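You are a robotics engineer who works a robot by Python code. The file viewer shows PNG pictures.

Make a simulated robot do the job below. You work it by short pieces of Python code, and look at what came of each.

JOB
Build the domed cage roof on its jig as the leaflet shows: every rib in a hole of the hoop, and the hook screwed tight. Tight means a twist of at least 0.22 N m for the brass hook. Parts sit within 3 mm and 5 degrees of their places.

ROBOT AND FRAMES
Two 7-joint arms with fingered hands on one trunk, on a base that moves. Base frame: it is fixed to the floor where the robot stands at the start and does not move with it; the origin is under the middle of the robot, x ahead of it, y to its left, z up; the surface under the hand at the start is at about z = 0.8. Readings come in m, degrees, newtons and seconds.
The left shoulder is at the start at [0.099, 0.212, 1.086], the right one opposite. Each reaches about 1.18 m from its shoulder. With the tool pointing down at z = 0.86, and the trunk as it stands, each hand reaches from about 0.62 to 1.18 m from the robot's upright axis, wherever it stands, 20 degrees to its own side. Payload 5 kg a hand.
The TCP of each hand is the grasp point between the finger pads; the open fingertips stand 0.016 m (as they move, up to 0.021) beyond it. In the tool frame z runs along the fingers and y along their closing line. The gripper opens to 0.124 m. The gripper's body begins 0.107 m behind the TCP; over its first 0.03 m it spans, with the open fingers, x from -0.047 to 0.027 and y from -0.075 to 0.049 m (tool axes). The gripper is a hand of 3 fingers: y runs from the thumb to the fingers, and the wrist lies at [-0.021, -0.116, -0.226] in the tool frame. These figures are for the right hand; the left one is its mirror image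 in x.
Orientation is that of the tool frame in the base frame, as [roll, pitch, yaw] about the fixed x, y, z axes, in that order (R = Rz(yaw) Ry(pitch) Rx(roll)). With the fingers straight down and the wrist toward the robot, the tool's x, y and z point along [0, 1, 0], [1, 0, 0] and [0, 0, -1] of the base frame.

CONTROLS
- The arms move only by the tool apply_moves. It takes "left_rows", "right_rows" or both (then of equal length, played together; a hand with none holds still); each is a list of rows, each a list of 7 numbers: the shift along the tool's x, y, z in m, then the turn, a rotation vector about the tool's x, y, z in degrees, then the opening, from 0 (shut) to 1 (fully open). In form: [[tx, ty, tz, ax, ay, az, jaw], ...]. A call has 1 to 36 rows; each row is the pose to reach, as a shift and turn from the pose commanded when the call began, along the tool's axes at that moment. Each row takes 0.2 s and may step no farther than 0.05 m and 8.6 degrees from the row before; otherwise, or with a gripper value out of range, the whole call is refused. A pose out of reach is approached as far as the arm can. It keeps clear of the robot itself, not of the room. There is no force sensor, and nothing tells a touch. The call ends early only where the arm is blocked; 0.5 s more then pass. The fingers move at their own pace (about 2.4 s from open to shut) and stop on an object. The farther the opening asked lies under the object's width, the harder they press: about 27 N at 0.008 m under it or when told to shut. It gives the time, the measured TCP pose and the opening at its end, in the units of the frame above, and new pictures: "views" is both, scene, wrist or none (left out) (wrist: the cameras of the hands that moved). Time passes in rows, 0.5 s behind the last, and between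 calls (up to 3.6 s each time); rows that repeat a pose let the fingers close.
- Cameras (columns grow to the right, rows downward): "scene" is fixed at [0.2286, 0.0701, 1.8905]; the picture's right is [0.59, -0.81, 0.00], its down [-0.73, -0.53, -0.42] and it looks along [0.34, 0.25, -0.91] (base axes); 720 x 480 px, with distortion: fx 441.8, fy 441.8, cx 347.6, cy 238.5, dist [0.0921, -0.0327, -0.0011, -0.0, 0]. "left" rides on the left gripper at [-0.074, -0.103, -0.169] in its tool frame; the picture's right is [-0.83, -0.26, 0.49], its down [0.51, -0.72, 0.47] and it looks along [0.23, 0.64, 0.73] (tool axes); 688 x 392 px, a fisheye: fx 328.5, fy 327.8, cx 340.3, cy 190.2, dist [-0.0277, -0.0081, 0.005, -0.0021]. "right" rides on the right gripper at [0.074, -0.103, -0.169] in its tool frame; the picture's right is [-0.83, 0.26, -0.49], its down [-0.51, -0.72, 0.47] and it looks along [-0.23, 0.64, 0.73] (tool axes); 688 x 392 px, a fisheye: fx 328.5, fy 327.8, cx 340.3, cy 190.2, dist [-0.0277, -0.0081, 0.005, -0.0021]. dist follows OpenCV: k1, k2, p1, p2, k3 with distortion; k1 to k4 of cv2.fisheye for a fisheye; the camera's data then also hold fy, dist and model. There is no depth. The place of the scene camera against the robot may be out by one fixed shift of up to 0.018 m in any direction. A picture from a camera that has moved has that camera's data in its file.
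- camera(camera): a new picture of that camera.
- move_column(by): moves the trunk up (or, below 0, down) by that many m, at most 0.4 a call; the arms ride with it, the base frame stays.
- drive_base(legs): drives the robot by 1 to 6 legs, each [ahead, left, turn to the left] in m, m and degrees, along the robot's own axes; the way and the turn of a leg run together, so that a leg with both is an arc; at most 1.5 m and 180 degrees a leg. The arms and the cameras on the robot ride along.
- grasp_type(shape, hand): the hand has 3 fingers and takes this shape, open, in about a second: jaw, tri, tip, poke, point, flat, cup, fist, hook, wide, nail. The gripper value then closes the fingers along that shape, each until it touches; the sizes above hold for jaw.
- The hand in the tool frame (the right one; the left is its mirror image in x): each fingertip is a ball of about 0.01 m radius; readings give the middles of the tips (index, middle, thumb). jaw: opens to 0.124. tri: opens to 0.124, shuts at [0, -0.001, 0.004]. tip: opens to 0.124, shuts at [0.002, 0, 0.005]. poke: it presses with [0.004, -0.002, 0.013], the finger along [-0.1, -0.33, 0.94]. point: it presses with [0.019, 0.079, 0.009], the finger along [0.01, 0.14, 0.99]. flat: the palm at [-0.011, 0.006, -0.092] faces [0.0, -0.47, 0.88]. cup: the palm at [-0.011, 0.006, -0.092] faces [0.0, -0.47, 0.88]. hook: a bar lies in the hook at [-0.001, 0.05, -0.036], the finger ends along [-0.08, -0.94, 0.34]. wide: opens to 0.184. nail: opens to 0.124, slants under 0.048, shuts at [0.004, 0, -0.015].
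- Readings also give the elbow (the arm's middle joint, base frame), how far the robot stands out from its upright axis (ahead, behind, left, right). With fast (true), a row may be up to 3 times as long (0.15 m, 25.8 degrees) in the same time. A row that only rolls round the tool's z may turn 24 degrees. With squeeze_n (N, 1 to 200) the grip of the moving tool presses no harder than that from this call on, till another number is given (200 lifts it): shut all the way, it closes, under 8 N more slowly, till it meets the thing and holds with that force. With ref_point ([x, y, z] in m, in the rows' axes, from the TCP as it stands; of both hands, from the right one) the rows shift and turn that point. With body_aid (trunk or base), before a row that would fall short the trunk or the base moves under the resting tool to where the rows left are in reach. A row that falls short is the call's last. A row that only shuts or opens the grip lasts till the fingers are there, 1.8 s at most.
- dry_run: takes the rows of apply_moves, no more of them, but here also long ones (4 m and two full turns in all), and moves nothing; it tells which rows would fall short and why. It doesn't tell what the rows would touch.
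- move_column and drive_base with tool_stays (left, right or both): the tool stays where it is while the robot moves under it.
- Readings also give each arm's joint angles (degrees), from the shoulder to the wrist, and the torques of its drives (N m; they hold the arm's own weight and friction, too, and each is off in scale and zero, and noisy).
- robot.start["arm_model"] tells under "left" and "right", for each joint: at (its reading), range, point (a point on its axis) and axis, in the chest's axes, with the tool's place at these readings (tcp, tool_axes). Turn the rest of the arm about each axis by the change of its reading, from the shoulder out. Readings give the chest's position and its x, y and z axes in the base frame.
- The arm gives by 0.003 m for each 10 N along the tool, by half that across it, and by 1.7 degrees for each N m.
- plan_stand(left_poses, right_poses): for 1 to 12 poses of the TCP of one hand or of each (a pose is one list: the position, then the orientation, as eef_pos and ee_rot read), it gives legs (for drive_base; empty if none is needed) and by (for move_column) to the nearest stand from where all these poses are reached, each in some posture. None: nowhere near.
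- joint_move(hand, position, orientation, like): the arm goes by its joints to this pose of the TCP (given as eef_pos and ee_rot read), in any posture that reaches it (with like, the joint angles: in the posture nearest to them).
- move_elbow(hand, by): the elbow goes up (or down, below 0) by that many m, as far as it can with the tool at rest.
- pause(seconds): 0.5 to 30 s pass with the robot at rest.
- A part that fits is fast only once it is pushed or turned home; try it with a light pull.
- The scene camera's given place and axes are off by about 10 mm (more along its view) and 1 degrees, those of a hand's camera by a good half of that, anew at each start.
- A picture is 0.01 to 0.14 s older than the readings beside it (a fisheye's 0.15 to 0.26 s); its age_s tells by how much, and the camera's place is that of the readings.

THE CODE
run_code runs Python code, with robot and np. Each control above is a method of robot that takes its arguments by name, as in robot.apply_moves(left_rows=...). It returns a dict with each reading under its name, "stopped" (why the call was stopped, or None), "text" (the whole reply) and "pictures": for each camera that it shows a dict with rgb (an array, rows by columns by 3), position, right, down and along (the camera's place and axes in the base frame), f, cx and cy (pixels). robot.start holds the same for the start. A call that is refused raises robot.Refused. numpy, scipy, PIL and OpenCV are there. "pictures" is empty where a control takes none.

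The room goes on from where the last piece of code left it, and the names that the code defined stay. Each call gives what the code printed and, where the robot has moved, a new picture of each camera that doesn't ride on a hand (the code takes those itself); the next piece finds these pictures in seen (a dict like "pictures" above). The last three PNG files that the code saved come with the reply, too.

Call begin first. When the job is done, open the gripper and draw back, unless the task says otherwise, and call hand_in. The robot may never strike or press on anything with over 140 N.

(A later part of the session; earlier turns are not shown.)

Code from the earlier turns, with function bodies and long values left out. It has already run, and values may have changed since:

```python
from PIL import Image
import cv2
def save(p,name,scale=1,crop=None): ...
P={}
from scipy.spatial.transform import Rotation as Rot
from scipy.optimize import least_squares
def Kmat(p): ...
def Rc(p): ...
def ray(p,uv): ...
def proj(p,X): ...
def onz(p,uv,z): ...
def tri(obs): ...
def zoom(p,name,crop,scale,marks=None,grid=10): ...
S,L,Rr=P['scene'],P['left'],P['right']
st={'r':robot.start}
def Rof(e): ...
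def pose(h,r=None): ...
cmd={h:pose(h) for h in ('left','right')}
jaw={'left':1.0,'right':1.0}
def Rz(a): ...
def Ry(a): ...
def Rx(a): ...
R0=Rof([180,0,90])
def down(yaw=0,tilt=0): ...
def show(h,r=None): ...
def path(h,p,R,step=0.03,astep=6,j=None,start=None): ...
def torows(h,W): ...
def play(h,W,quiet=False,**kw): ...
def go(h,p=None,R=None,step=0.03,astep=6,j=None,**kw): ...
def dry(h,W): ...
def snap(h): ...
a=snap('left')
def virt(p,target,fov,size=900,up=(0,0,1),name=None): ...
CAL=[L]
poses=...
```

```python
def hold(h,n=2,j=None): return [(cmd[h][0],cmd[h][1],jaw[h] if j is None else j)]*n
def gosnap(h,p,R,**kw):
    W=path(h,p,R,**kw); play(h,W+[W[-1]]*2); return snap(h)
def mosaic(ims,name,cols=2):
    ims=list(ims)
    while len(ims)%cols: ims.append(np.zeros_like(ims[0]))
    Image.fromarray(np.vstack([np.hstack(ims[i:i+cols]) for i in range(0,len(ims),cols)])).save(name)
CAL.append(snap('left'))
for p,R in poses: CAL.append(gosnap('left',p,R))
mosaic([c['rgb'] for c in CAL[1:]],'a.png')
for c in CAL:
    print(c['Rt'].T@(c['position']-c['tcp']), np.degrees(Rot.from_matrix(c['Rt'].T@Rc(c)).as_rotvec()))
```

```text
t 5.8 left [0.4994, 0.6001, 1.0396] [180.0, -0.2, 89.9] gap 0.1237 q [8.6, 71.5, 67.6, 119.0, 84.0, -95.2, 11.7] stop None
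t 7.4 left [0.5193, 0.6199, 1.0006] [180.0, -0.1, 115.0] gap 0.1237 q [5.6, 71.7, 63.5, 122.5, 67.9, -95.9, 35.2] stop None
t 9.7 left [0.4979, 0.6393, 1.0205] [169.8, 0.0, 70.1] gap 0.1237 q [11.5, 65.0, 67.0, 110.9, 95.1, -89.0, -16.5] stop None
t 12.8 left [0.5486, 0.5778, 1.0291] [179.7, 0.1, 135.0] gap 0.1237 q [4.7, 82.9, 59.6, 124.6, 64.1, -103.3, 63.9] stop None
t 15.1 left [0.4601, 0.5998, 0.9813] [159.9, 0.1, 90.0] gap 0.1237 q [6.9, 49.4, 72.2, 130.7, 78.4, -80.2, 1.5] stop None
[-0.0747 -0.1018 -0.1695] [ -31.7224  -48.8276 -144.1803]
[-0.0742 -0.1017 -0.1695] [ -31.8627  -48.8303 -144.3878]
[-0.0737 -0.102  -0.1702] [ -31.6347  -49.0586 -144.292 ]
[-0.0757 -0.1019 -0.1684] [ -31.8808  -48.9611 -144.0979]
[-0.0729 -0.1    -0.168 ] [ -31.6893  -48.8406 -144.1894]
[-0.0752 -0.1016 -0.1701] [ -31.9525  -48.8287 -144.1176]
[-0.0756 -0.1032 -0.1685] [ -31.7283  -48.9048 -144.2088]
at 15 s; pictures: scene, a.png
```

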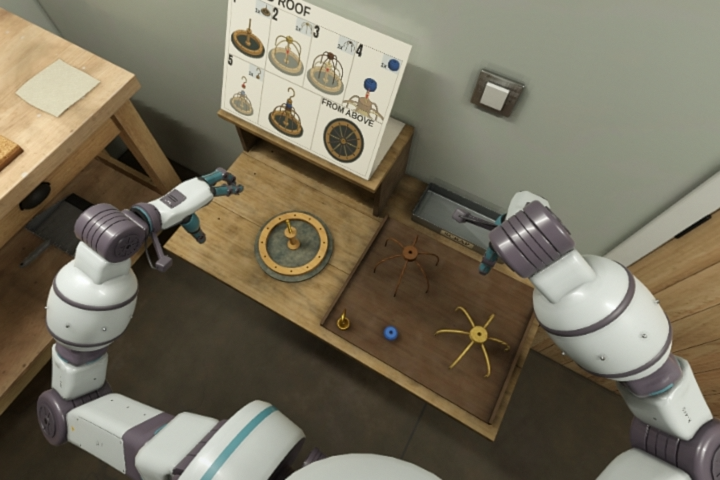

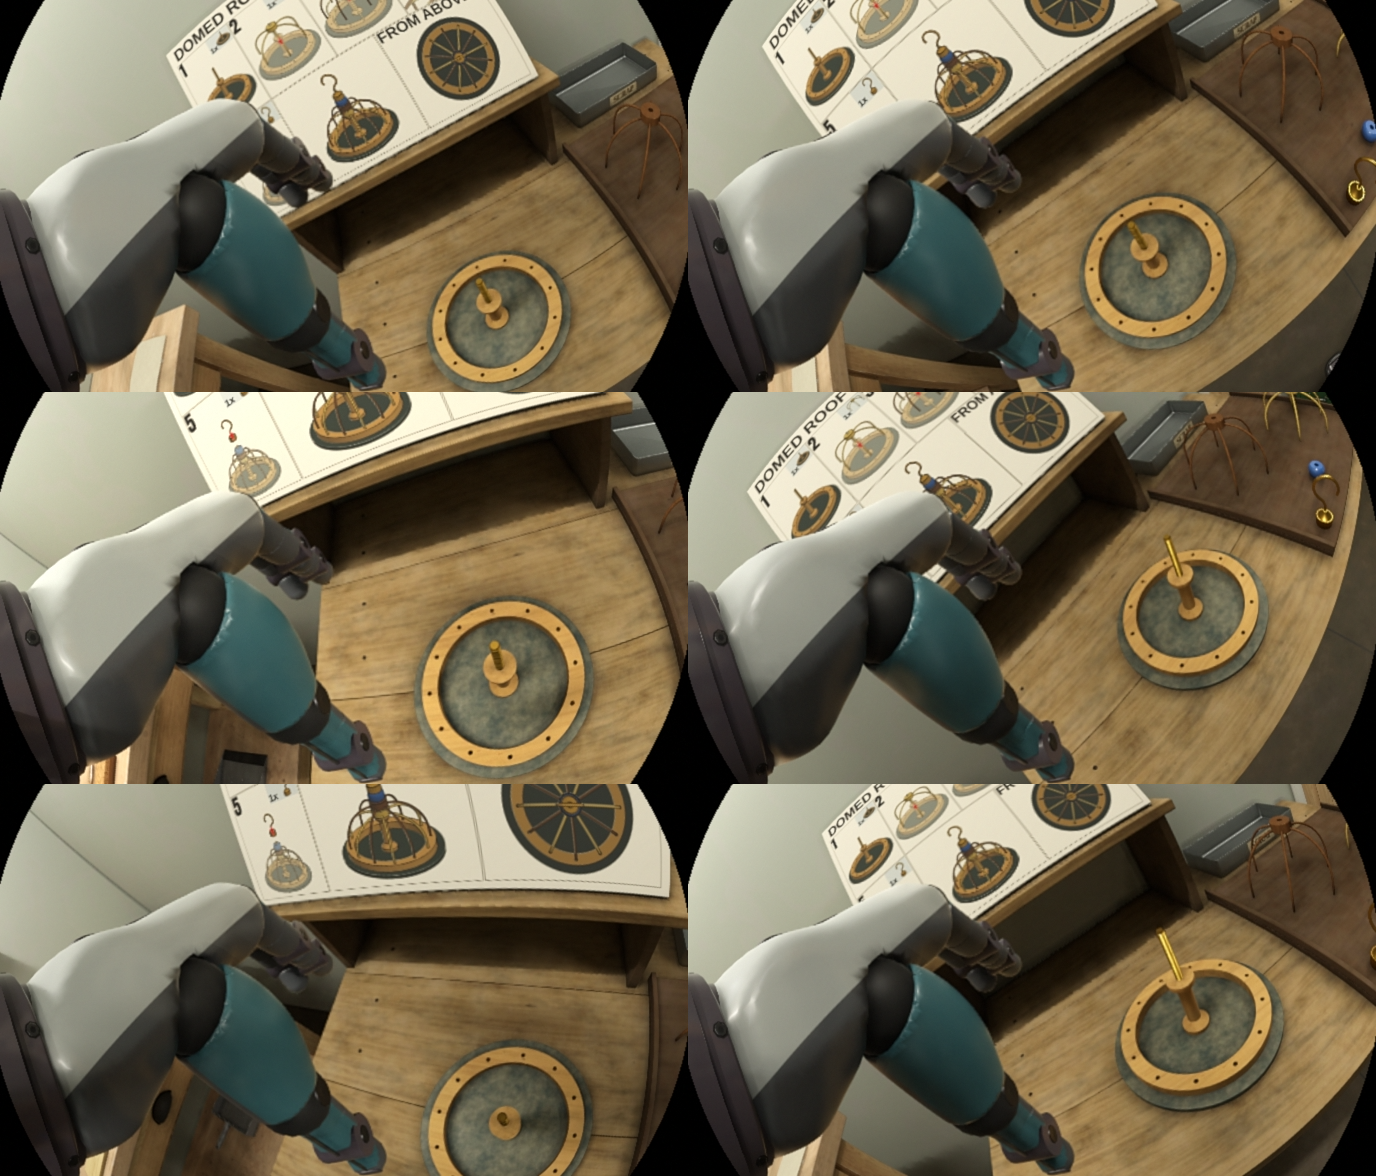

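```python
def holes3(c,r=0.082,a0=5.7): 
    a=np.radians(a0+30*np.arange(12)); return np.c_[c[0]+r*np.cos(a),c[1]+r*np.sin(a),np.full(12,c[2])]
ims=[]
for c in CAL[1:]:
    m=proj(c,np.vstack([holes3([0.527,0.529,0.829],0.0805),[0.5215,0.5276,0.955]]))
    ims.append(zoom(c,None,(360,120,640,392),2,marks=m,grid=0))
mosaic(ims,'a.png',3)
s=snap('scene'); zoom(s,'b.png',(220,180,380,300),6)
print(st['r']['text'])
```

```text
t: 15.1
left_eef_pos: [0.4601, 0.5998, 0.9813]
left_ee_rot: [159.9, 0.1, 90.0]
left_finger_gap: 0.1237
left_shape: jaw
left_fingertips: [[-0.0093, 0.0714, 0.0046], [0.0157, 0.0729, 0.0048], [-0.0007, -0.0717, 0.0021]]
left_joint angles: [6.9, 49.4, 72.2, 130.7, 78.4, -80.2, 1.5]
left_joint torques: [0.34, 30.25, 13.65, 1.9, 0.16, 1.9, 0.06]
left_elbow: [-0.0335, 0.5955, 0.8306]
right_eef_pos: [0.7082, 0.0425, 1.0954]
right_ee_rot: [180.0, 0.0, 90.1]
right_finger_gap: 0.1239
right_shape: jaw
right_fingertips: [[0.0092, 0.0704, 0.0037], [-0.016, 0.0717, 0.0056], [0.0, -0.0718, 0.0019]]
right_joint angles: [123.0, 20.4, -56.0, 108.9, 57.0, -115.1, 69.5]
right_joint torques: [38.24, -0.96, 14.99, -1.14, -1.05, 0.58, 0.24]
right_elbow: [0.5544, -0.3519, 1.0821]
left joints allow a turn about the tool's z of: [140.0, -120.0]
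trunk travel left (down, up): [-0.275, 0.288]
robot x, y, heading: [0.0005, 0.0003, 0.1]
stands out: [0.805, 0.297, 0.7, 0.436]
chest position: [0.082, 0.0002, 1.0994]
chest axes: [[0.8076, 0.0, -0.5898], [0.0001, 1.0, 0.0001], [0.5898, -0.0001, 0.8076]]
at 15 s; pictures: a.png, b.png
```

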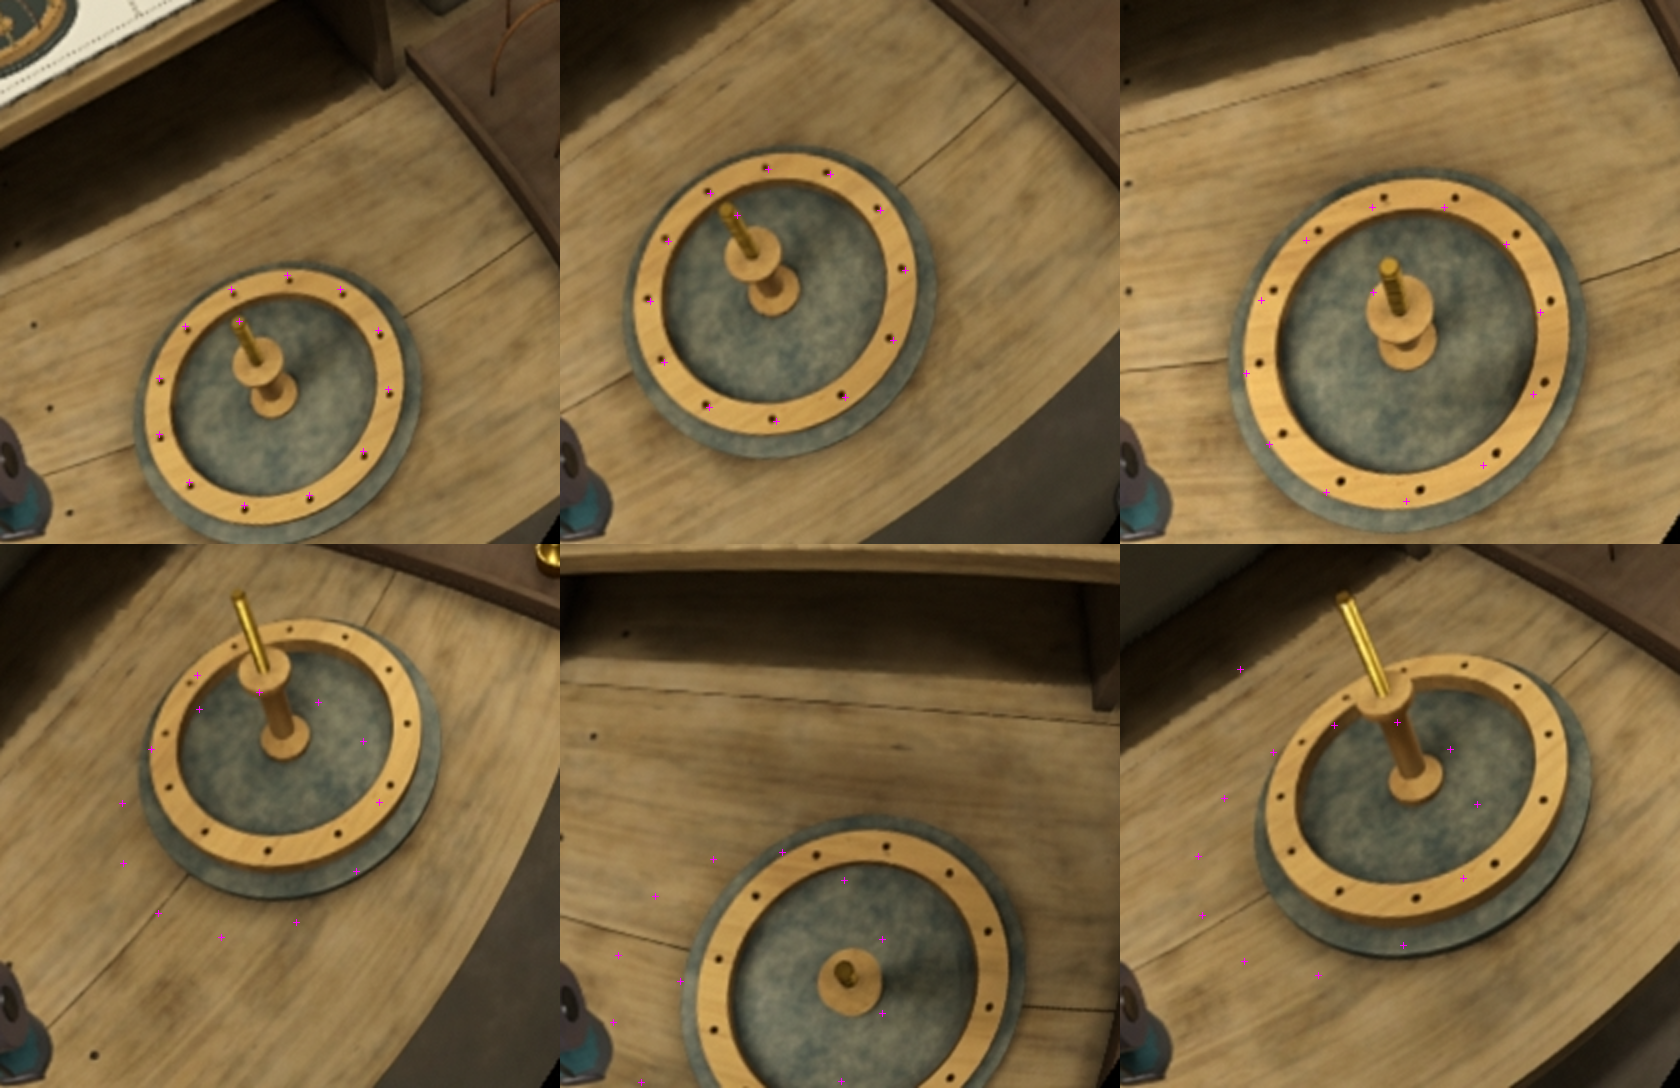

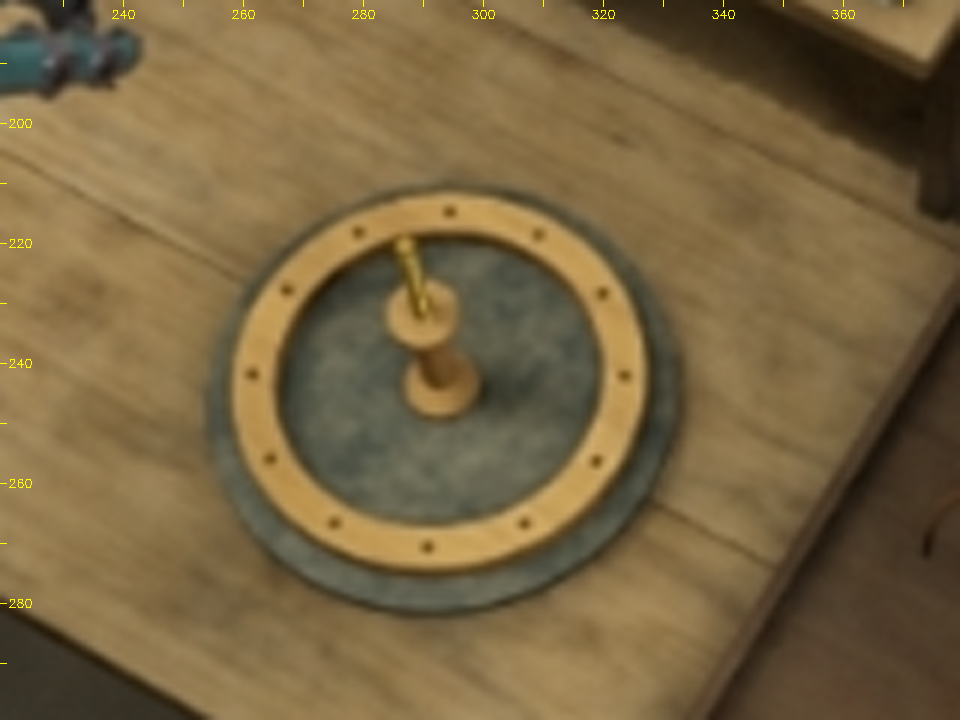

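```python
from scipy import ndimage as ndi
def gray(p): return p['rgb'].astype(float)@np.array([.4,.45,.15])
def darkspot(p,uv,win=4,sig=1.0):
    g=gray(p); H,W=g.shape
    if not(7<uv[0]<W-8 and 7<uv[1]<H-8): return None
    d=ndi.gaussian_filter(g,sig*2.5)-ndi.gaussian_filter(g,sig)
    x,y=int(round(uv[0])),int(round(uv[1]))
    sub=d[y-win:y+win+1,x-win:x+win+1]; iy,ix=np.unravel_index(sub.argmax(),sub.shape)
    if ix in(0,2*win) or iy in (0,2*win): return None
    x+=ix-win;y+=iy-win
    if not(5<x<W-6 and 5<y<H-6): return None
    r=3; yy,xx=np.mgrid[-r:r+1,-r:r+1]; pt=g[y-r:y+r+1,x-r:x+r+1]; m=(xx**2+yy**2<=r*r+1)
    def f(q): return (q[0]+q[5]*xx+q[6]*yy-q[1]*np.exp(-((xx-q[2])**2+(yy-q[3])**2)/(2*q[4]**2))-pt)[m]
    o=least_squares(f,[pt.max(),pt.max()-pt.min(),0,0,1.2,0,0]); q=o.x
    if q[1]<40 or np.hypot(q[2],q[3])>1.2 or np.sqrt(np.mean(o.fun**2))>0.1*q[1]: return None
    return np.array([x+q[2],y+q[3]])
def findholes(p,c,r=0.0805,a0=5.7,win=4):
    out={}
    for k,uv in enumerate(proj(p,holes3(c,r,a0))):
        q=darkspot(p,uv,win)
        if q is not None: out[k]=q
    return out
h0=findholes(S,[0.5215,0.529,0.829],0.081); 
X=onz(s,[(294.3,214.8),(290.7,270.7)],0.829).mean(0); h1=findholes(s,X,0.081)
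for p,h in((S,h0),(s,h1)):
    X=onz(p,list(h.values()),0.829); print(len(h),X.mean(0),np.degrees(np.arctan2(*(X-X.mean(0))[:,[1,0]].T))%30)
J0=np.array([0.527,0.529,0.829]); J1=J0+np.array([0,-0.0625,0])
ims=[]
for i,c in enumerate(CAL):
    c['jig']=0 if i<3 else (2 if i==3 else 1)
    c['holes']=findholes(c,[J0,J1,J0+[0,-.006,0]][c['jig']],win=5); print(i,len(c['holes']))
    if i: ims.append(zoom(c,None,(360,120,640,392),2,marks=list(c['holes'].values()) or None,grid=0))
mosaic(ims,'a.png',3)
```

```text
Traceback (most recent call last):
  File "code10", line 27, in <module>
    X=onz(p,list(h.values()),0.829); print(len(h),X.mean(0),np.degrees(np.arctan2(*(X-X.mean(0))[:,[1,0]].T))%30)
  File "code2", line 27, in onz
    d=ray(p,uv); t=(z-p['position'][2])/d[...,2]
  File "code2", line 12, in ray
    else: n=cv2.undistortPoints(uv,Kmat(p),np.array(p['dist'],float))
            ~~~~~~~~~~~~~~~~~~~^^^^^^^^^^^^^^^^^^^^^^^^^^^^^^^^^^^^^^
cv2.error: OpenCV(4.12.0) /io/opencv/modules/calib3d/src/undistort.dispatch.cpp:347: error: (-215:Assertion failed) CV_IS_MAT(_src) && CV_IS_MAT(_dst) && (_src->rows == 1 || _src->cols == 1) && (_dst->rows == 1 || _dst->cols == 1) && _src->cols + _src->rows - 1 == _dst->rows + _dst->cols - 1 && (CV_MAT_TYPE(_src->type) == CV_32FC2 || CV_MAT_TYPE(_src->type) == CV_64FC2) && (CV_MAT_TYPE(_dst->type) == CV_32FC2 || CV_MAT_TYPE(_dst->type) == CV_64FC2) in function 'cvUndistortPointsInternal'
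at 15 s; pictures: none, as the robot has not moved
```

```python
def darkspot(p,uv,win=4,sig=1.0,thr=8,sign=1):
    if ('dog',sig) not in p:
        g=gray(p); p[('dog',sig)]=ndi.gaussian_laplace(g,sig)*sig**2
    d=p[('dog',sig)]*sign; H,W=d.shape
    if not(win+2<uv[0]<W-win-3 and win+2<uv[1]<H-win-3): return None
    x,y=int(round(uv[0])),int(round(uv[1]))
    sub=d[y-win:y+win+1,x-win:x+win+1]; iy,ix=np.unravel_index(sub.argmax(),sub.shape)
    if ix in(0,2*win) or iy in (0,2*win): return None
    x+=ix-win;y+=iy-win
    if d[y,x]<thr: return None
    g=np.array([d[y,x+1]-d[y,x-1],d[y+1,x]-d[y-1,x]])/2
    hxy=(d[y+1,x+1]+d[y-1,x-1]-d[y+1,x-1]-d[y-1,x+1])/4
    Hs=np.array([[d[y,x+1]+d[y,x-1]-2*d[y,x],hxy],[hxy,d[y+1,x]+d[y-1,x]-2*d[y,x]]])
    ev=np.linalg.eigvalsh(Hs)
    if ev[1]>0 or ev[1]/ev[0]<0.3: return None
    return np.array([x,y])-np.linalg.solve(Hs,g)
h0=findholes(S,[0.5215,0.529,0.829],0.081,win=2); 
X=onz(s,[(294.3,214.8),(290.7,270.7)],0.829).mean(0); h1=findholes(s,X,0.081,win=2)
for p,h in((S,h0),(s,h1)):
    X=onz(p,list(h.values()),0.829); print(len(h),X.mean(0),np.degrees(np.arctan2(*(X-X.mean(0))[:,[1,0]].T))%30)
J0=np.array([0.527,0.529,0.829]); J1=J0+np.array([0.008,-0.0625,0])
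ims=[]
for i,c in enumerate(CAL):
    c['jig']=0 if i<3 else (2 if i==3 else 1)
    c['holes']=findholes(c,[J0,J1,J0+[0.002,-.008,0]][c['jig']],win=5); print(i,len(c['holes']))
    if i: ims.append(zoom(c,None,(360,120,640,392),2,marks=list(c['holes'].values()) or None,grid=0))
mosaic(ims,'a.png',3)
```

```text
12 [0.5207 0.5284 0.829 ] [5.8352 5.9413 5.7346 6.2061 6.0274 5.8052 5.9346 5.8367 6.2172 6.2201 6.0821 5.5251]
12 [0.5351 0.4715 0.829 ] [5.444  5.5864 5.5607 5.3181 5.8992 5.4217 5.5252 5.5681 5.7916 5.6507 5.7152 5.4116]
0 12
1 12
2 12
3 12
4 0
5 0
6 2
at 15 s; pictures: a.png
```

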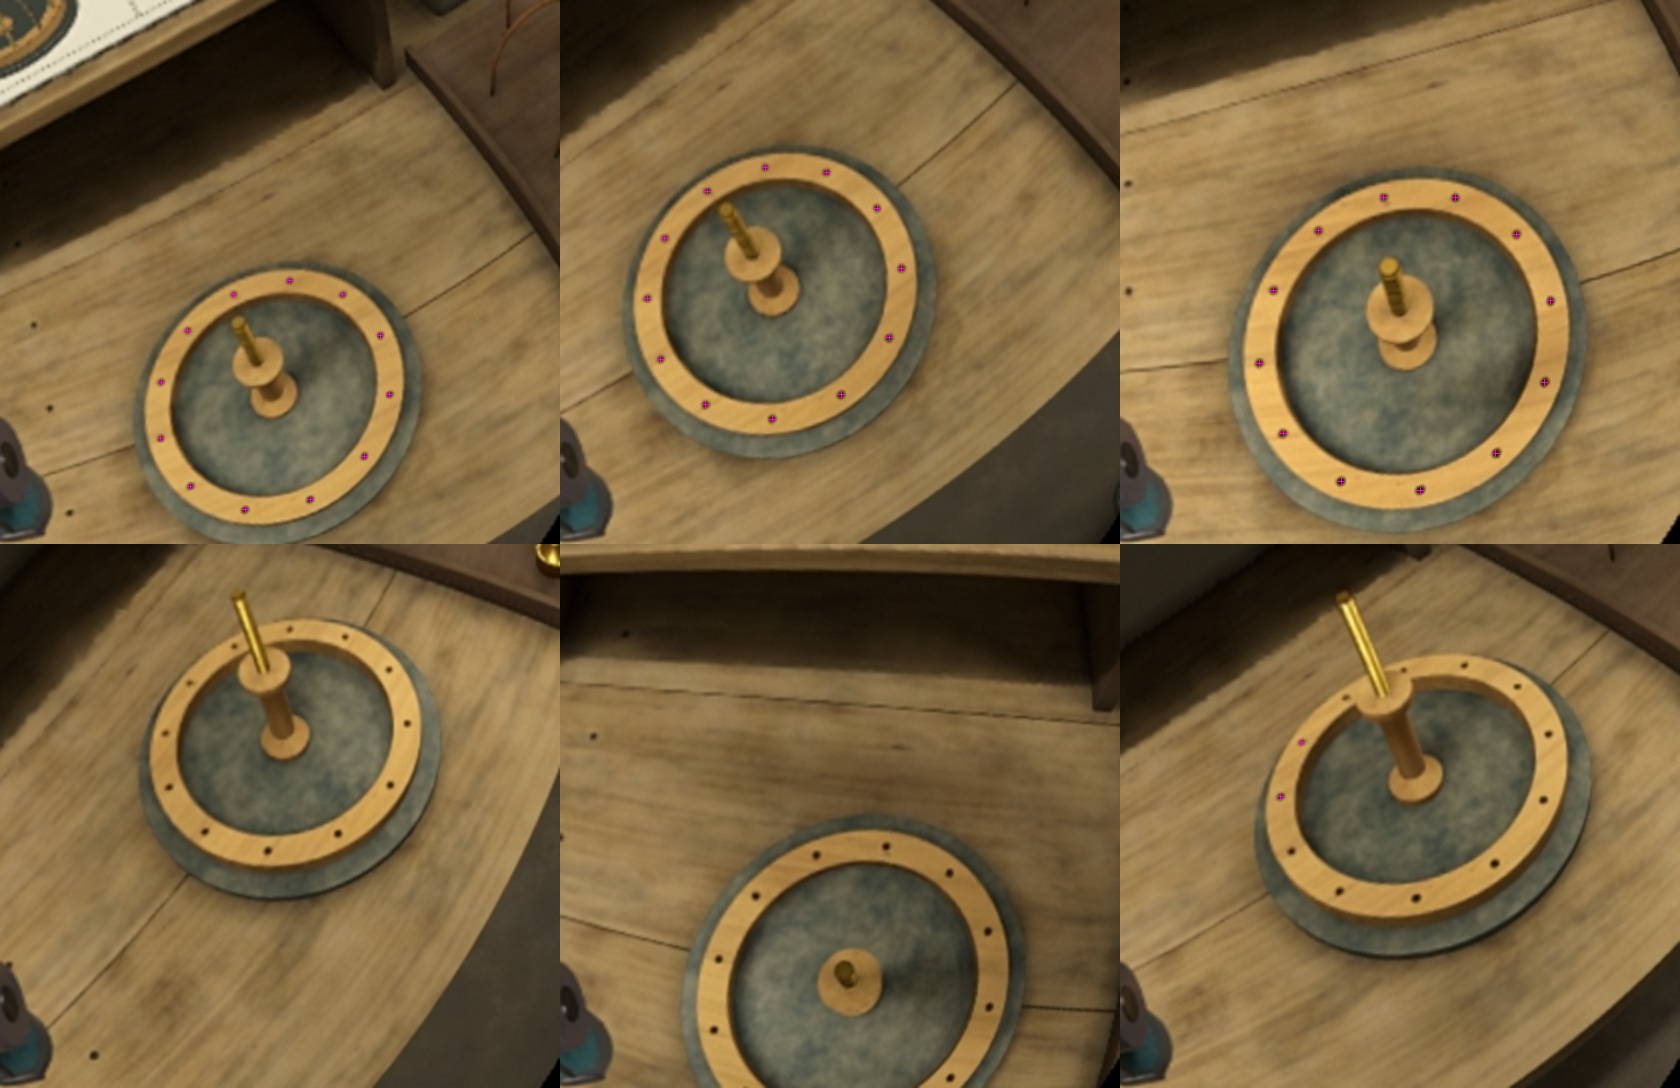

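```python
J1=J0+np.array([0.0144,-0.057,0])
for i,c in enumerate(CAL):
    c['holes']=findholes(c,[J0,J1,J0+[0.002,-.008,0]][c['jig']],win=5); print(i,len(c['holes']))
def corr(p,d):
    q=dict(p); R=Rc(p); q['position']=p['position']+R@d[:3]; R2=R@Rot.from_rotvec(d[3:6]).as_matrix()
    q['right'],q['down'],q['along']=R2.T; return q
def fromtool(p,T,base='meas'):
    pos,R=(p['tcp'],p['Rt']) if base=='meas' else p['cmd']
    q=dict(p); q['position']=pos+R@T[0]; R2=R@T[1]; q['right'],q['down'],q['along']=R2.T; return q
Tn={'left':(np.array([-0.074,-0.103,-0.169]),Rot.from_rotvec(np.radians([-31.78,-48.9,-144.2])).as_matrix())}
L['cmd']=pose('left',robot.start)
for mode in ('pic','meas','cmd'):
    def res(x):
        out=[]
        for c in CAL:
            if c['jig']==2: continue
            q=corr(c if mode=='pic' else fromtool(c,Tn['left'],mode),x[:6]); j=c['jig']
            H=holes3([x[8+3*j],x[9+3*j],x[6]],x[7],x[10+3*j])
            k=list(c['holes']); out.append((proj(q,H[k])-np.array([c['holes'][i] for i in k])).ravel())
        return np.concatenate(out+[x[:3]/0.005*.3,x[3:6]/0.01*.3])
    o=least_squares(res,[0]*6+[0.829,0.081,*J0[:2],5.7,*J1[:2],5.7]); print(mode,o.x,np.sqrt(np.mean(o.fun**2)))
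```

```text
0 12
1 12
2 12
3 12
4 12
5 8
6 12
pic [ 0.0122  0.0111  0.0143  0.0123 -0.0046 -0.0084  0.8092  0.0805  0.5327  0.5271  5.7647  0.5492  0.4702  5.3894] 0.45946444833301864
meas [ 0.0102  0.0041  0.0135  0.0068 -0.016  -0.0036  0.8196  0.0792  0.5334  0.5311  5.8671  0.5492  0.4749  5.6171] 0.41635025110944773
cmd [ 0.0138  0.0124  0.0177  0.015  -0.008  -0.0045  0.8092  0.0796  0.5321  0.5286  5.6409  0.5484  0.4738  5.1646] 0.4440860766104846
at 15 s; pictures: none, as the robot has not moved
```

```python
AM=robot.start['arm_model']
def fk(h,q,chest=None,full=False):
    m=AM[h]; R=np.eye(3); t=np.zeros(3); pts=[];axs=[]
    for i in range(7):
        a=np.array(m['axis'][i]);a=a/np.linalg.norm(a);p=np.array(m['point'][i])
        pts.append(R@p+t); axs.append(R@a)
        Ri=Rot.from_rotvec(a*np.radians(q[i]-m['at'][i])).as_matrix()
        t=R@(p-Ri@p)+t; R=R@Ri
    P_=R@np.array(m['tcp'])+t; Rt=R@np.array(m['tool_axes']).T
    if chest is None: chest=getchest()
    cp,cR=chest
    if full: return cp+cR@P_,cR@Rt,cp+np.array(pts)@cR.T,np.array(axs)@cR.T
    return cp+cR@P_,cR@Rt
def getchest(r=None):
    r=r or st['r']; return np.array(r['chest position']),np.array(r['chest axes']).T
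for h in('left','right'): print(fk(h,st['r'][h+'_joint angles'])[0],st['r'][h+'_eef_pos'])
def ik(h,p,R,chest,q0,it=60):
    q=np.array(q0,float); lo,hi=np.array(AM[h]['range']).T; mid=(lo+hi)/2; half=(hi-lo)/2
    for k in range(it):
        P_,Rt,pts,axs=fk(h,q,chest,True)
        e=np.r_[p-P_,0.3*Rot.from_matrix(R@Rt.T).as_rotvec()]
        J=np.vstack([np.cross(axs,P_-pts).T,0.3*axs.T])
        Jp=J.T@np.linalg.inv(J@J.T+1e-4*np.eye(6))
        u=(q-mid)/half
        dq=Jp@e+(np.eye(7)-Jp@J)@(-0.25*u**7)*(k<it-8)
        q=np.clip(q+np.clip(np.degrees(dq),-15,15),lo,hi)
    return q,np.linalg.norm(e),np.min(np.minimum(q-lo,hi-q))
print('brass',onz(S,(478.7,333.4),0.895))
cp,cR=getchest()
T={'jig':[.54,.472,.93],'jigH':[.54,.472,1.07],'brass':[.565,-.035,.89],'cop':[.665,.195,.905],'bead':[.495,.133,.83],'hook':[.447,.24,.83]}
qL=st['r']['left_joint angles']; qR=[10,60,-70,120,-85,-95,-12]
for b in [(0,0,0),(-.1,.1,0),(-.15,.2,0),(-.15,.35,0),(-.25,.3,0)]:
  for h,q0 in(('left',qL),('right',qR)):
    s_=''
    for n,p in T.items():
        s_+=' '+n+':'
        for yaw in(-60,-30,0,30,60):
            q,e,m=ik(h,np.array(p),down(yaw),(cp+b,cR),q0,35); s_+=('%2d,'%m if e<2e-3 else ' x,')
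    print(b,h[0],s_)
```

```text
[0.4597 0.5994 0.9821] [0.4601, 0.5998, 0.9813]
[0.7081 0.0427 1.0956] [0.7082, 0.0425, 1.0954]
brass [ 0.5863 -0.0325  0.895 ]
(0, 0, 0) l  jig:28,19,11, 6, 7, jigH:28,24,17,13,13, brass: 7, 4, x, x, x, cop:26,17,13,14, 6, bead: 0, x, x, x, 0, hook: x, x, x, x, x,
(0, 0, 0) r  jig: x, x, x, 3, 7, jigH: x, x, x, 3, 7, brass: x, x, x, 0,10, cop: x, x, x, 7,21, bead: x, x, x, x,10, hook: x, x, x, x,11,
(-0.1, 0.1, 0) l  jig:32,22,15,13,16, jigH:35,28,21,19,18, brass: x, x, x, x, x, cop:12,11, 8, 1, x, bead:10, 9, 4, x, x, hook: 7, 0, x, 0, 1,
(-0.1, 0.1, 0) r  jig: x, x, x,13,16, jigH: x, x, x,13,16, brass: x, x, x,15,24, cop: x, x, x, 9,19, bead: x, x, x, 1,17, hook: x, x, x, x,17,
(-0.15, 0.2, 0) l  jig:31,24,18,18,13, jigH:29,27,24,18,10, brass: x, x, x, x, x, cop: 1, 0, x, x, x, bead: 1, x, x, x, x, hook:11, 9, 5, x, x,
(-0.15, 0.2, 0) r  jig: x, x, x,12,23, jigH: x, x, x,11,22, brass: 1, 1, x,20,24, cop: x, 0, 2, 9,18, bead: x, 0, x, 8,21, hook: x, x, x, 1,17,
(-0.15, 0.35, 0) l  jig:19,17,13, 6, x, jigH:18,16,12, 5, x, brass: x, x, x, x, x, cop: x, x, x, x, x, bead: x, x, x, x, x, hook: x, x, x, x, x,
(-0.15, 0.35, 0) r  jig: x, x, x, 5,20, jigH: x, x, x, 6,20, brass: 6, 0,14,28,10, cop: 1, 3, 1,10,17, bead: 1, 1, x,15,23, hook: x, 0, x, 7,14,
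(-0.25, 0.3, 0) l  jig:17,15,13, 8, 0, jigH:15,15,12, 6, x, brass: x, x, x, x, x, cop: x, x, x, x, x, bead: x, x, x, x, x, hook: x, x, x, x, x,
(-0.25, 0.3, 0) r  jig: x, x, 1,14,21, jigH: x, x, x, 9,17, brass: 8, 6, 5,23,21, cop: 3, 8,11,13,14, bead: 2, 4, 2,15,21, hook: x, 0, 0, 9,21,
at 15 s; pictures: none, as the robot has not moved
```

```python
print(onz(S,[(135,77),(60,150),(0,210)],0.92))
go('left',[0.50,0.55,1.08],down(0,10))
old=np.array(st['r']['robot x, y, heading'])
r=robot.drive_base(legs=[[-0.15,0.20,0]]); st['r']=r; print(r['text'])
for h in cmd: cmd[h]=pose(h)
```

```text
[[0.6478 1.1161 0.92  ]
 [0.3618 1.082  0.92  ]
 [0.1655 1.0524 0.92  ]]
t 16.4 left [0.5, 0.5507, 1.0796] [170.2, 0.0, 90.1] gap 0.1237 q [8.2, 70.7, 71.9, 126.6, 83.6, -90.1, 18.1] stop None
t: 19.1
left_eef_pos: [0.3503, 0.7504, 1.0797]
left_ee_rot: [170.0, -0.1, 90.2]
left_finger_gap: 0.1237
left_shape: jaw
left_fingertips: [[-0.0093, 0.0714, 0.0046], [0.0157, 0.0729, 0.0048], [-0.0007, -0.0717, 0.0021]]
left_joint angles: [8.2, 70.6, 71.9, 126.7, 83.6, -90.0, 18.0]
left_joint torques: [7.62, 31.9, 14.95, -2.29, -0.35, 1.85, 0.08]
left_elbow: [-0.0985, 0.8758, 0.9677]
right_eef_pos: [0.5594, 0.2419, 1.0954]
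right_ee_rot: [180.0, 0.0, 90.1]
right_finger_gap: 0.1239
right_shape: jaw
right_fingertips: [[0.0092, 0.0704, 0.0037], [-0.016, 0.0717, 0.0056], [0.0, -0.0718, 0.0019]]
right_joint angles: [123.1, 20.4, -56.0, 108.9, 57.0, -115.1, 69.5]
right_joint torques: [36.85, -2.24, 15.1, -1.16, -1.2, 0.33, 0.35]
right_elbow: [0.4084, -0.1539, 1.0804]
trunk travel left (down, up): [-0.276, 0.288]
robot x, y, heading: [-0.1495, 0.1974, -0.1]
stands out: [0.804, 0.297, 0.752, 0.436]
chest position: [-0.0679, 0.1994, 1.0987]
chest axes: [[0.8079, -0.0001, -0.5893], [-0.0001, 1.0, -0.0003], [0.5893, 0.0003, 0.8079]]
at 19 s; pictures: scene
```

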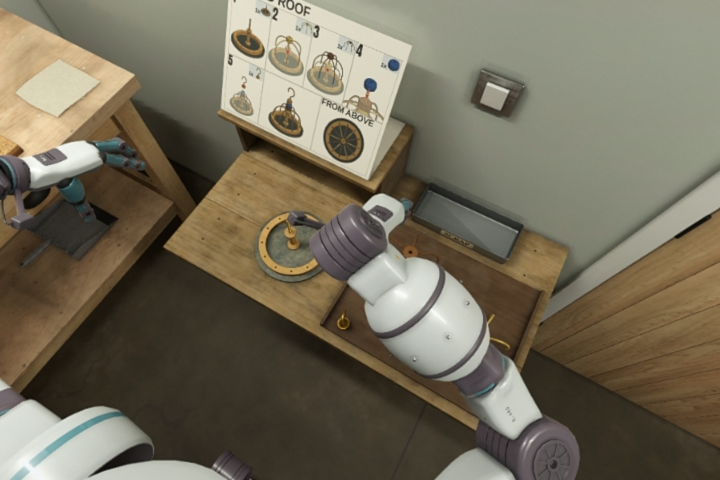

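```python
b=snap('right'); Tn['right']=(np.array([0.074,-0.103,-0.169]),b['Rt'].T@Rc(b))
def hypo(h,p,R):
    q=dict(P[h]); q['tcp']=np.array(p,float); q['Rt']=R; return fromtool(q,Tn[h])
def ori(yaw,tilt=0,roll=0): return Rz(yaw)@Ry(-tilt)@Rx(roll)@R0
J1=np.array([0.545,0.473,0.82])
posesR=[([0.53,0.36,1.05],ori(20,0)),([0.52,0.40,1.02],ori(45,10)),([0.56,0.42,1.03],ori(70,0)),([0.58,0.44,1.01],ori(90,10)),([0.55,0.40,1.02],ori(60,20,15)),([0.52,0.40,1.02],ori(45,10,-20)),([0.47,0.37,1.00],ori(30,30,0)),([0.48,0.40,1.12],ori(30,0,0)),([0.45,0.38,1.01],ori(10,15,-10)),([0.52,0.44,1.01],ori(50,0,0))]
q0=st['r']['right_joint angles']
for p,R in posesR:
    q,e,m=ik('right',np.array(p),R,getchest(),q0); print(proj(hypo('right',p,R),J1).round(),q.round(),round(e,4),round(m))
W=[];s0=cmd['right']
for p,R in posesR: W.append((np.array(p),R,1))
dry('right',W);
```

```text
[200. 239.] [138.  19. -80. 107.  71. -87.  69.] 0.0 28
[243. 273.] [123.  20. -70. 112.  61. -76.  46.] 0.0 32
[247. 266.] [125.  13. -68.  92.  85. -75.   8.] 0.0 36
[234. 294.] [117.  11. -61.  85.  94. -72. -21.] 0.0 34
[264. 323.] [105.  19. -51. 104.  76. -65.  16.] 0.0 40
[195. 238.] [133.  15. -81. 114.  52. -84.  49.] 0.0 30
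[222. 283.] [121.  24. -78. 133.  28. -84.  75.] 0.0 11
[246. 257.] [142.  15. -74. 106.  77. -88.  62.] 0.0 27
[198. 222.] [149.   9. -93. 121.  60. -98.  98.] 0.0 17
[273. 276.] [128.  13. -73. 101.  72. -77.  39.] 0.0 36
every row is in reach
right fingertips at the last pose, as now bent (base frame): [[0.559, 0.5, 1.006], [0.579, 0.485, 1.005], [0.474, 0.385, 1.008]]
at 19 s; pictures: scene
```

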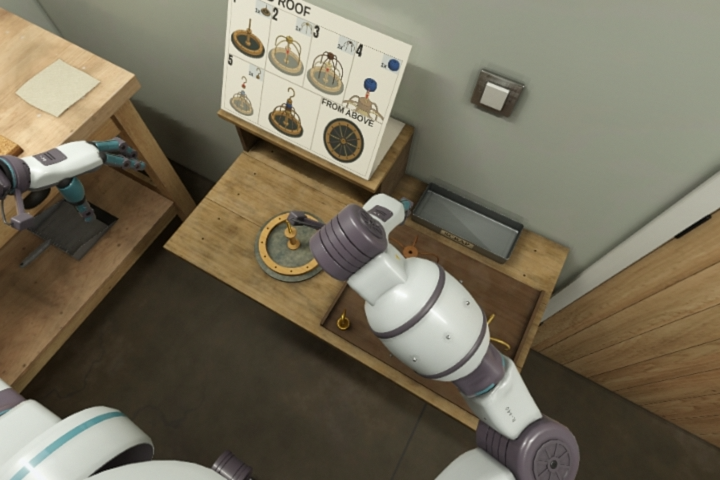

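```python
CR=[]
for p,R in posesR: CR.append(gosnap('right',p,R))
mosaic([c['rgb'][100:392,60:400] for c in CR],'a.png',4)
```

```text
t 21.0 right [0.5286, 0.3604, 1.05] [179.8, 0.2, 109.9] gap 0.1239 q [130.0, 16.8, -71.0, 107.8, 64.6, -94.7, 66.1] stop None
t 22.4 right [0.5204, 0.3991, 1.021] [170.0, 0.0, 134.6] gap 0.1239 q [122.9, 19.6, -69.7, 112.2, 60.5, -76.0, 46.5] stop None
t 24.0 right [0.56, 0.419, 1.0312] [180.0, -0.1, 160.1] gap 0.1239 q [124.7, 13.2, -67.6, 91.8, 84.5, -75.5, 7.7] stop None
t 25.4 right [0.5832, 0.4416, 1.0112] [169.8, 0.1, 179.7] gap 0.1239 q [117.6, 11.5, -62.2, 84.8, 94.3, -70.3, -20.3] stop None
t 27.2 right [0.5498, 0.3995, 1.0198] [159.2, -13.8, 155.3] gap 0.1239 q [111.7, 23.4, -60.2, 104.1, 80.4, -57.3, 17.8] stop None
t 29.6 right [0.5201, 0.4003, 1.0205] [169.2, 19.7, 131.3] gap 0.1239 q [128.9, 14.4, -76.4, 114.4, 49.5, -87.6, 46.7] stop None
t 31.1 right [0.4711, 0.3702, 1.0004] [150.0, 0.1, 120.0] gap 0.124 q [117.3, 23.3, -74.1, 132.8, 27.4, -85.5, 72.1] stop None
t 32.8 right [0.4806, 0.4004, 1.1217] [180.0, -0.2, 120.1] gap 0.124 q [131.8, 11.4, -63.9, 106.0, 69.7, -97.5, 59.2] stop None
t 34.3 right [0.4508, 0.3798, 1.0117] [164.7, 9.5, 97.4] gap 0.124 q [144.6, 9.4, -90.2, 121.1, 57.5, -101.8, 96.1] stop None
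t 36.6 right [0.5206, 0.4401, 1.0106] [-179.9, 0.1, 140.0] gap 0.124 q [133.9, 14.5, -82.7, 101.5, 76.4, -68.7, 41.1] stop None
at 37 s; pictures: scene, a.png
```

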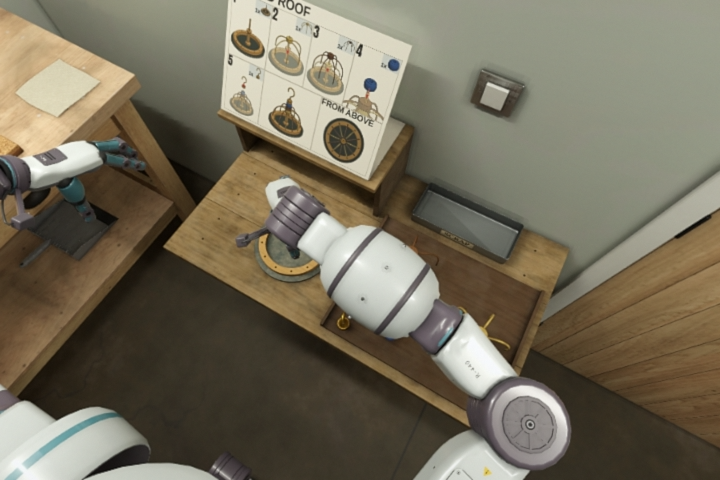

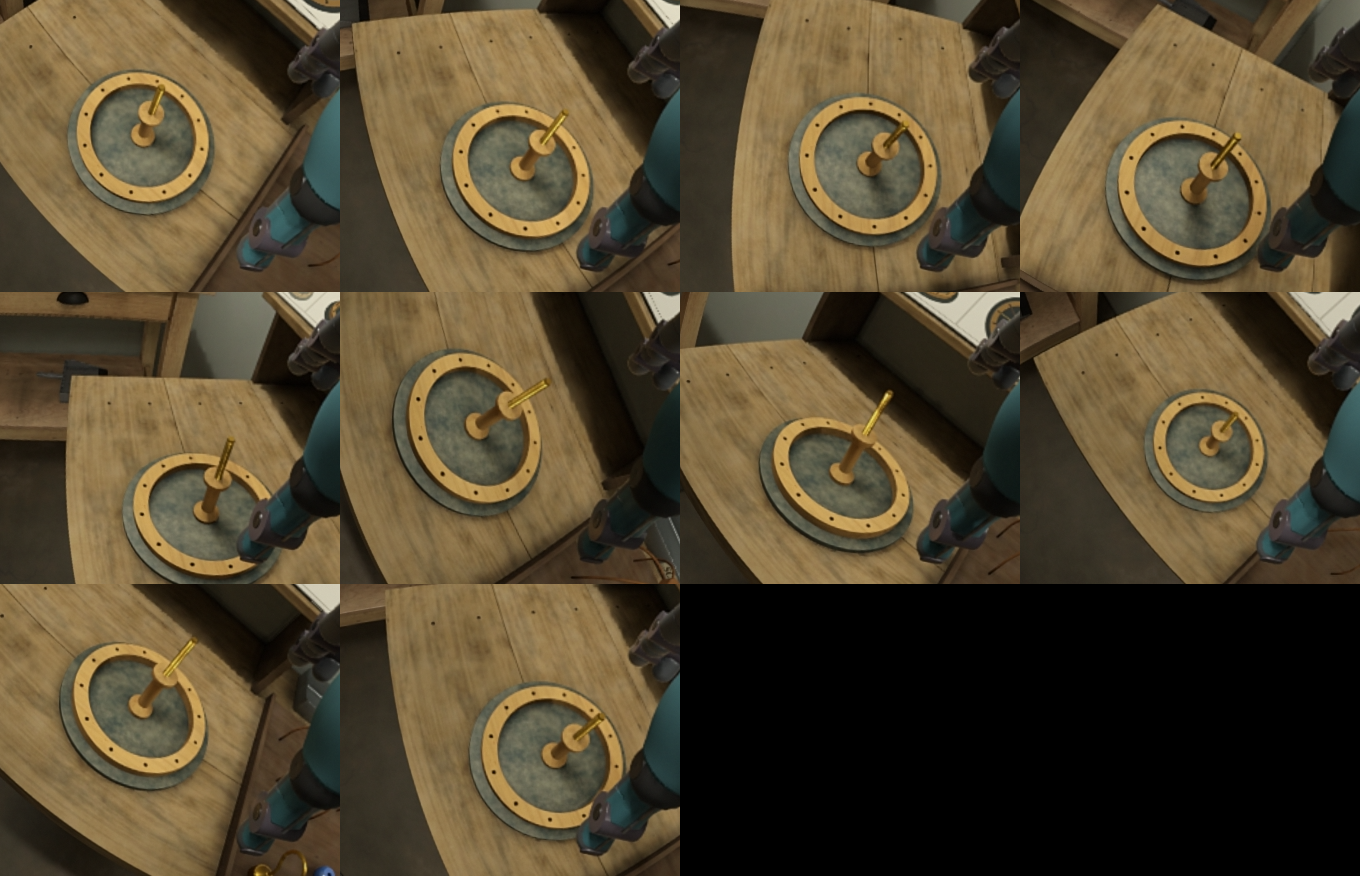

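```python
def autoholes(p,c,r=0.0805,a0=5.5,rng=12):
    # coarse shift search then refine
    uv=proj(p,holes3(c,r,a0)); darkspot(p,uv[0]); d=np.clip(ndi.maximum_filter(p[('dog',1.0)],3),0,25)
    best=None
    for dx in range(-rng,rng+1):
        for dy in range(-rng,rng+1):
            v=ndi.map_coordinates(d,(uv+[dx,dy])[:,::-1].T,order=1).sum()
            if best is None or v>best[0]: best=(v,dx,dy)
    out={}
    for k,u in enumerate(uv+best[1:]):
        q=darkspot(p,u,3)
        if q is not None: out[k]=q
    H=holes3(c,r,a0)
    while len(out)>=5:
        k=list(out); U=np.array([out[i] for i in k])
        o=least_squares(lambda x:np.r_[(proj(corr(p,x),H[k])-U).ravel(),x*0.5],np.zeros(6))
        e=np.linalg.norm(o.fun[:-6].reshape(-1,2),axis=1)
        if e.max()>0.45: del out[k[e.argmax()]]
        else: break
    return out
for c in CR: c['holes']=autoholes(c,J1)
print([len(c['holes']) for c in CR])
for c in CR+CAL:
    if 'q' in c: c['chest']=(np.array([-0.0679,0.1994,1.0987]),np.array([[0.8079,-0.0001,-0.5893],[-0.0001,1.0,-0.0003],[0.5893,0.0003,0.8079]]).T)
for mode in ('pic','meas','cmd'):
    def res(x):
        out=[]
        for c in CR:
            q=corr(c if mode=='pic' else fromtool(c,Tn['right'],mode),x[:6])
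            H=holes3([x[8],x[9],x[6]],x[7],x[10])
            k=list(c['holes']); out.append((proj(q,H[k])-np.array([c['holes'][i] for i in k])).ravel())
        return np.concatenate(out+[x[:3]/0.005*.5,x[3:6]/0.01*.5])
    o=least_squares(res,[0]*6+[0.829,0.081,*J1[:2],5.7]); print(mode,o.x,np.sqrt(np.mean(o.fun**2)))
for c in CR: print(c['Rt'].T@(c['position']-c['tcp']), c['tcp']-c['cmd'][0], np.degrees(Rot.from_matrix(c['Rt']@c['cmd'][1].T).as_rotvec()))
```

```text
[12, 11, 12, 12, 10, 12, 9, 12, 11, 11]
pic [ 0.0037  0.0031 -0.0072  0.0018 -0.0142 -0.0111  0.8231  0.0813  0.5466  0.4736  6.2882] 0.9430315460398959
meas [ 0.0008  0.0036 -0.01    0.0018 -0.0057 -0.0067  0.8216  0.082   0.5466  0.4745  5.7437] 0.7950364400616674
cmd [ 0.0065  0.0068 -0.0121  0.0049 -0.0136 -0.002   0.8193  0.0828  0.547   0.4727  5.8579] 0.9631379180675103
[ 0.0735 -0.1014 -0.1677] [-0.0014  0.0004  0.    ] [-0.1198 -0.2562 -0.0997]
[ 0.0743 -0.1031 -0.1695] [ 0.0004 -0.0009  0.001 ] [-0.   0.  -0.4]
[ 0.0722 -0.1024 -0.1694] [ 0.     -0.001   0.0012] [0.0341 0.094  0.1   ]
[ 0.077  -0.105  -0.1692] [0.0032 0.0016 0.0012] [ 0.1997 -0.1005 -0.2998]
[ 0.0736 -0.1033 -0.1698] [-0.0002 -0.0005 -0.0002] [ 0.0195 -0.3129  0.0269]
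[ 0.0729 -0.1044 -0.169 ] [0.0001 0.0003 0.0005] [ 0.0948 -0.1328 -0.0255]
[ 0.0742 -0.1041 -0.1685] [0.0011 0.0002 0.0004] [-0.0866 -0.05    0.    ]
[ 0.0731 -0.1033 -0.1686] [0.0006 0.0004 0.0017] [0.1731 0.1002 0.1   ]
[ 0.0732 -0.1034 -0.17  ] [ 0.0008 -0.0002  0.0017] [ 0.1647 -0.0574  0.0262]
[ 0.0719 -0.1033 -0.1677] [0.0006 0.0001 0.0006] [-0.1409 -0.0123 -0.0001]
at 37 s; pictures: none, as the robot has not moved
```

```python
def toolpose(c,mode):
    h=c['h']
    if mode=='meas': return c['tcp'],c['Rt']
    if mode=='cmd': return c['cmd']
    if mode=='fk': return fk(h,c['q'],c['chest'])
    if mode=='pic':
        R=Rc(c)@Tn[h][1].T; return c['position']-R@Tn[h][0],R
    if mode=='avg':
        ps=[toolpose(c,m) for m in('meas','pic')]
        return np.mean([p[0] for p in ps],0),Rot.from_matrix([p[1] for p in ps]).mean().as_matrix()
def camat(c,pos,R,T):
    q={k:c[k] for k in('f','fy','cx','cy','dist','model','rgb')}; q['position']=pos+R@T[0]; q['right'],q['down'],q['along']=(R@T[1]).T; return q
def Tof(h,x): return (Tn[h][0]+x[:3],Tn[h][1]@Rot.from_rotvec(x[3:6]).as_matrix())
for mode in('meas','cmd','pic','fk','avg'):
    tp=[toolpose(c,mode) for c in CR]
    def res(x):
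        out=[];T=Tof('right',x); H=holes3([x[8],x[9],x[6]],x[7],x[10])
        for i,c in enumerate(CR):
            d=x[11+6*i:17+6*i]
            q=camat(c,tp[i][0]+d[:3],Rot.from_rotvec(d[3:]).as_matrix()@tp[i][1],T)
            k=list(c['holes']); out.append((proj(q,H[k])-np.array([c['holes'][i] for i in k])).ravel()/0.08)
            out.append(np.r_[d[:3]/0.0007,d[3:]/0.0025])
        return np.concatenate(out+[x[:3]/0.004,x[3:6]/0.007])
    o=least_squares(res,[0]*6+[0.822,0.082,0.5466,0.474,5.7]+[0]*60,x_scale='jac'); 
    sd=np.sqrt(np.diag(np.linalg.inv(o.jac.T@o.jac)))
    print(mode,o.x[:11],round(o.cost*2),len(o.fun)-len(o.x)); D=o.x[11:].reshape(-1,6); print('  per view sd',D.std(0)*[1e3,1e3,1e3,57.3,57.3,57.3])
print(sd[:11])
```

```text
meas [ 0.0001 -0.0068 -0.002   0.0038 -0.001  -0.0038  0.8258  0.0805  0.5468  0.4746  5.5785] 295 219
  per view sd [0.6682 0.9756 0.7727 0.1613 0.1277 0.0833]
cmd [-0.0009 -0.0086 -0.0011  0.005  -0.0004 -0.0043  0.8236  0.0806  0.5461  0.4732  5.6705] 318 219
  per view sd [0.8368 1.0226 0.7359 0.1798 0.1467 0.1649]
pic [-0.0008 -0.0067  0.0004  0.0038 -0.0018 -0.0028  0.8255  0.08    0.5465  0.4732  5.7029] 314 219
  per view sd [0.7918 1.1198 1.0601 0.1653 0.1112 0.0989]
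fk [ 0.0015 -0.0102  0.0007 -0.003   0.0084  0.0047  0.8214  0.08    0.5436  0.4709  4.7912] 744 219
  per view sd [1.1827 1.0428 4.3969 0.2035 0.1643 0.1269]
avg [-0.0003 -0.0068 -0.0008  0.0038 -0.0014 -0.0033  0.8257  0.0803  0.5466  0.4739  5.6406] 291 219
  per view sd [0.6006 0.9551 0.8592 0.1584 0.1136 0.0857]
[0.0008 0.001  0.0016 0.0019 0.002  0.002  0.0014 0.0004 0.0006 0.0006 0.1843]
at 37 s; pictures: none, as the robot has not moved
```

```python
TC={'right':Tof('right',o.x),'left':Tn['left']}
JIG=dict(c=np.array([0.5466,0.4739,0.8257]),r=0.0803,a=5.6)
def cal(c,mode='avg'):
    q=camat(c,*toolpose(c,mode),TC[c['h']]); return q
views=[([0.47,0.20,1.00],ori(60,15)),([0.45,0.10,0.96],ori(60,25)),([0.52,0.08,1.00],ori(30,0)),([0.62,0.12,1.02],ori(50,10)),([0.58,-0.10,1.00],ori(60,10)),([0.52,-0.10,0.98],ori(25,15)),([0.62,-0.06,1.00],ori(80,0))]
for p,R in views:
    q,e,m=ik('right',np.array(p),R,getchest(),st['r']['right_joint angles']); print(proj(hypo('right',p,R),[[.59,-.03,.86],[.67,.195,.87],[.495,.133,.83],[.447,.24,.85]]).round().tolist(),round(e,4),round(m))
dry('right',[(np.array(p),R,1) for p,R in views]);
```

```text
[[428.0, 492.0], [412.0, 313.0], [293.0, 397.0], [232.0, 297.0]] 0.0 16
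[[444.0, 420.0], [397.0, 257.0], [293.0, 316.0], [235.0, 220.0]] 0.0 10
[[381.0, 340.0], [316.0, 156.0], [221.0, 275.0], [135.0, 203.0]] 0.0 21
[[296.0, 466.0], [281.0, 251.0], [139.0, 342.0], [80.0, 239.0]] 0.0 37
[[265.0, 257.0], [295.0, 123.0], [175.0, 149.0], [155.0, 84.0]] 0.0 41
[[268.0, 236.0], [207.0, 93.0], [114.0, 175.0], [54.0, 114.0]] 0.0 16
[[255.0, 263.0], [349.0, 134.0], [215.0, 131.0], [216.0, 62.0]] 0.0 31
every row is in reach
right fingertips at the last pose, as now bent (base frame): [[0.623, 0.011, 0.996], [0.648, 0.008, 0.995], [0.607, -0.131, 0.998]]
at 37 s; pictures: scene
```

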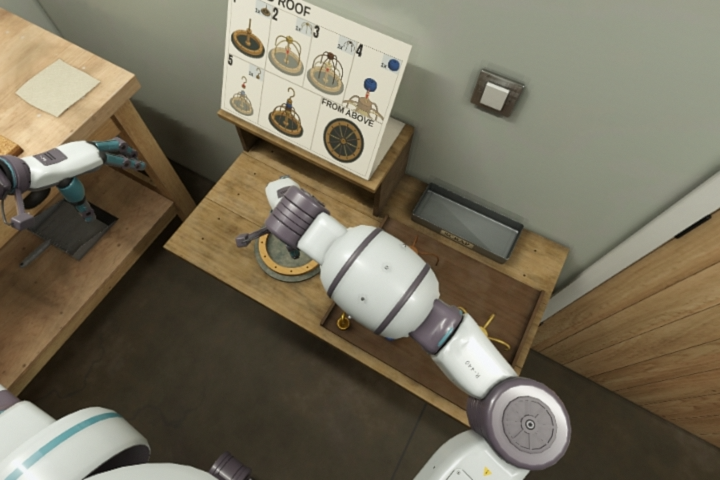

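```python
V=[]
for p,R in views: V.append(gosnap('right',p,R))
mosaic([c['rgb'][0:392,20:460] for c in V],'a.png',3)
```

```text
t 39.2 right [0.4692, 0.1978, 1.0011] [164.7, 0.1, 149.9] gap 0.124 q [123.9, 52.8, -75.5, 128.3, 81.0, -51.0, 20.6] stop None
t 40.6 right [0.4514, 0.1005, 0.9606] [155.1, 0.0, 149.9] gap 0.124 q [113.5, 71.4, -73.9, 134.0, 87.1, -34.1, 3.8] stop None
t 42.7 right [0.5189, 0.078, 0.9992] [-179.8, -0.1, 119.7] gap 0.124 q [130.0, 55.5, -77.0, 123.5, 77.8, -73.6, 40.7] stop None
t 44.3 right [0.6194, 0.1186, 1.0179] [170.3, 0.0, 140.0] gap 0.124 q [125.3, 49.8, -74.4, 107.6, 87.3, -58.4, 9.7] stop None
t 46.5 right [0.5807, -0.0998, 1.002] [169.9, 0.1, 149.9] gap 0.1237 q [118.7, 69.5, -68.3, 103.4, 112.4, -63.0, -28.8] stop None
t 48.3 right [0.5186, -0.101, 0.9804] [165.1, -0.2, 114.7] gap 0.1237 q [116.3, 82.1, -69.9, 128.3, 73.9, -51.4, 27.9] stop None
t 51.0 right [0.618, -0.0589, 1.0] [-180.0, 0.2, 169.9] gap 0.1237 q [122.9, 54.9, -70.2, 89.7, 114.0, -80.6, -43.8] stop None
at 51 s; pictures: scene, a.png
```

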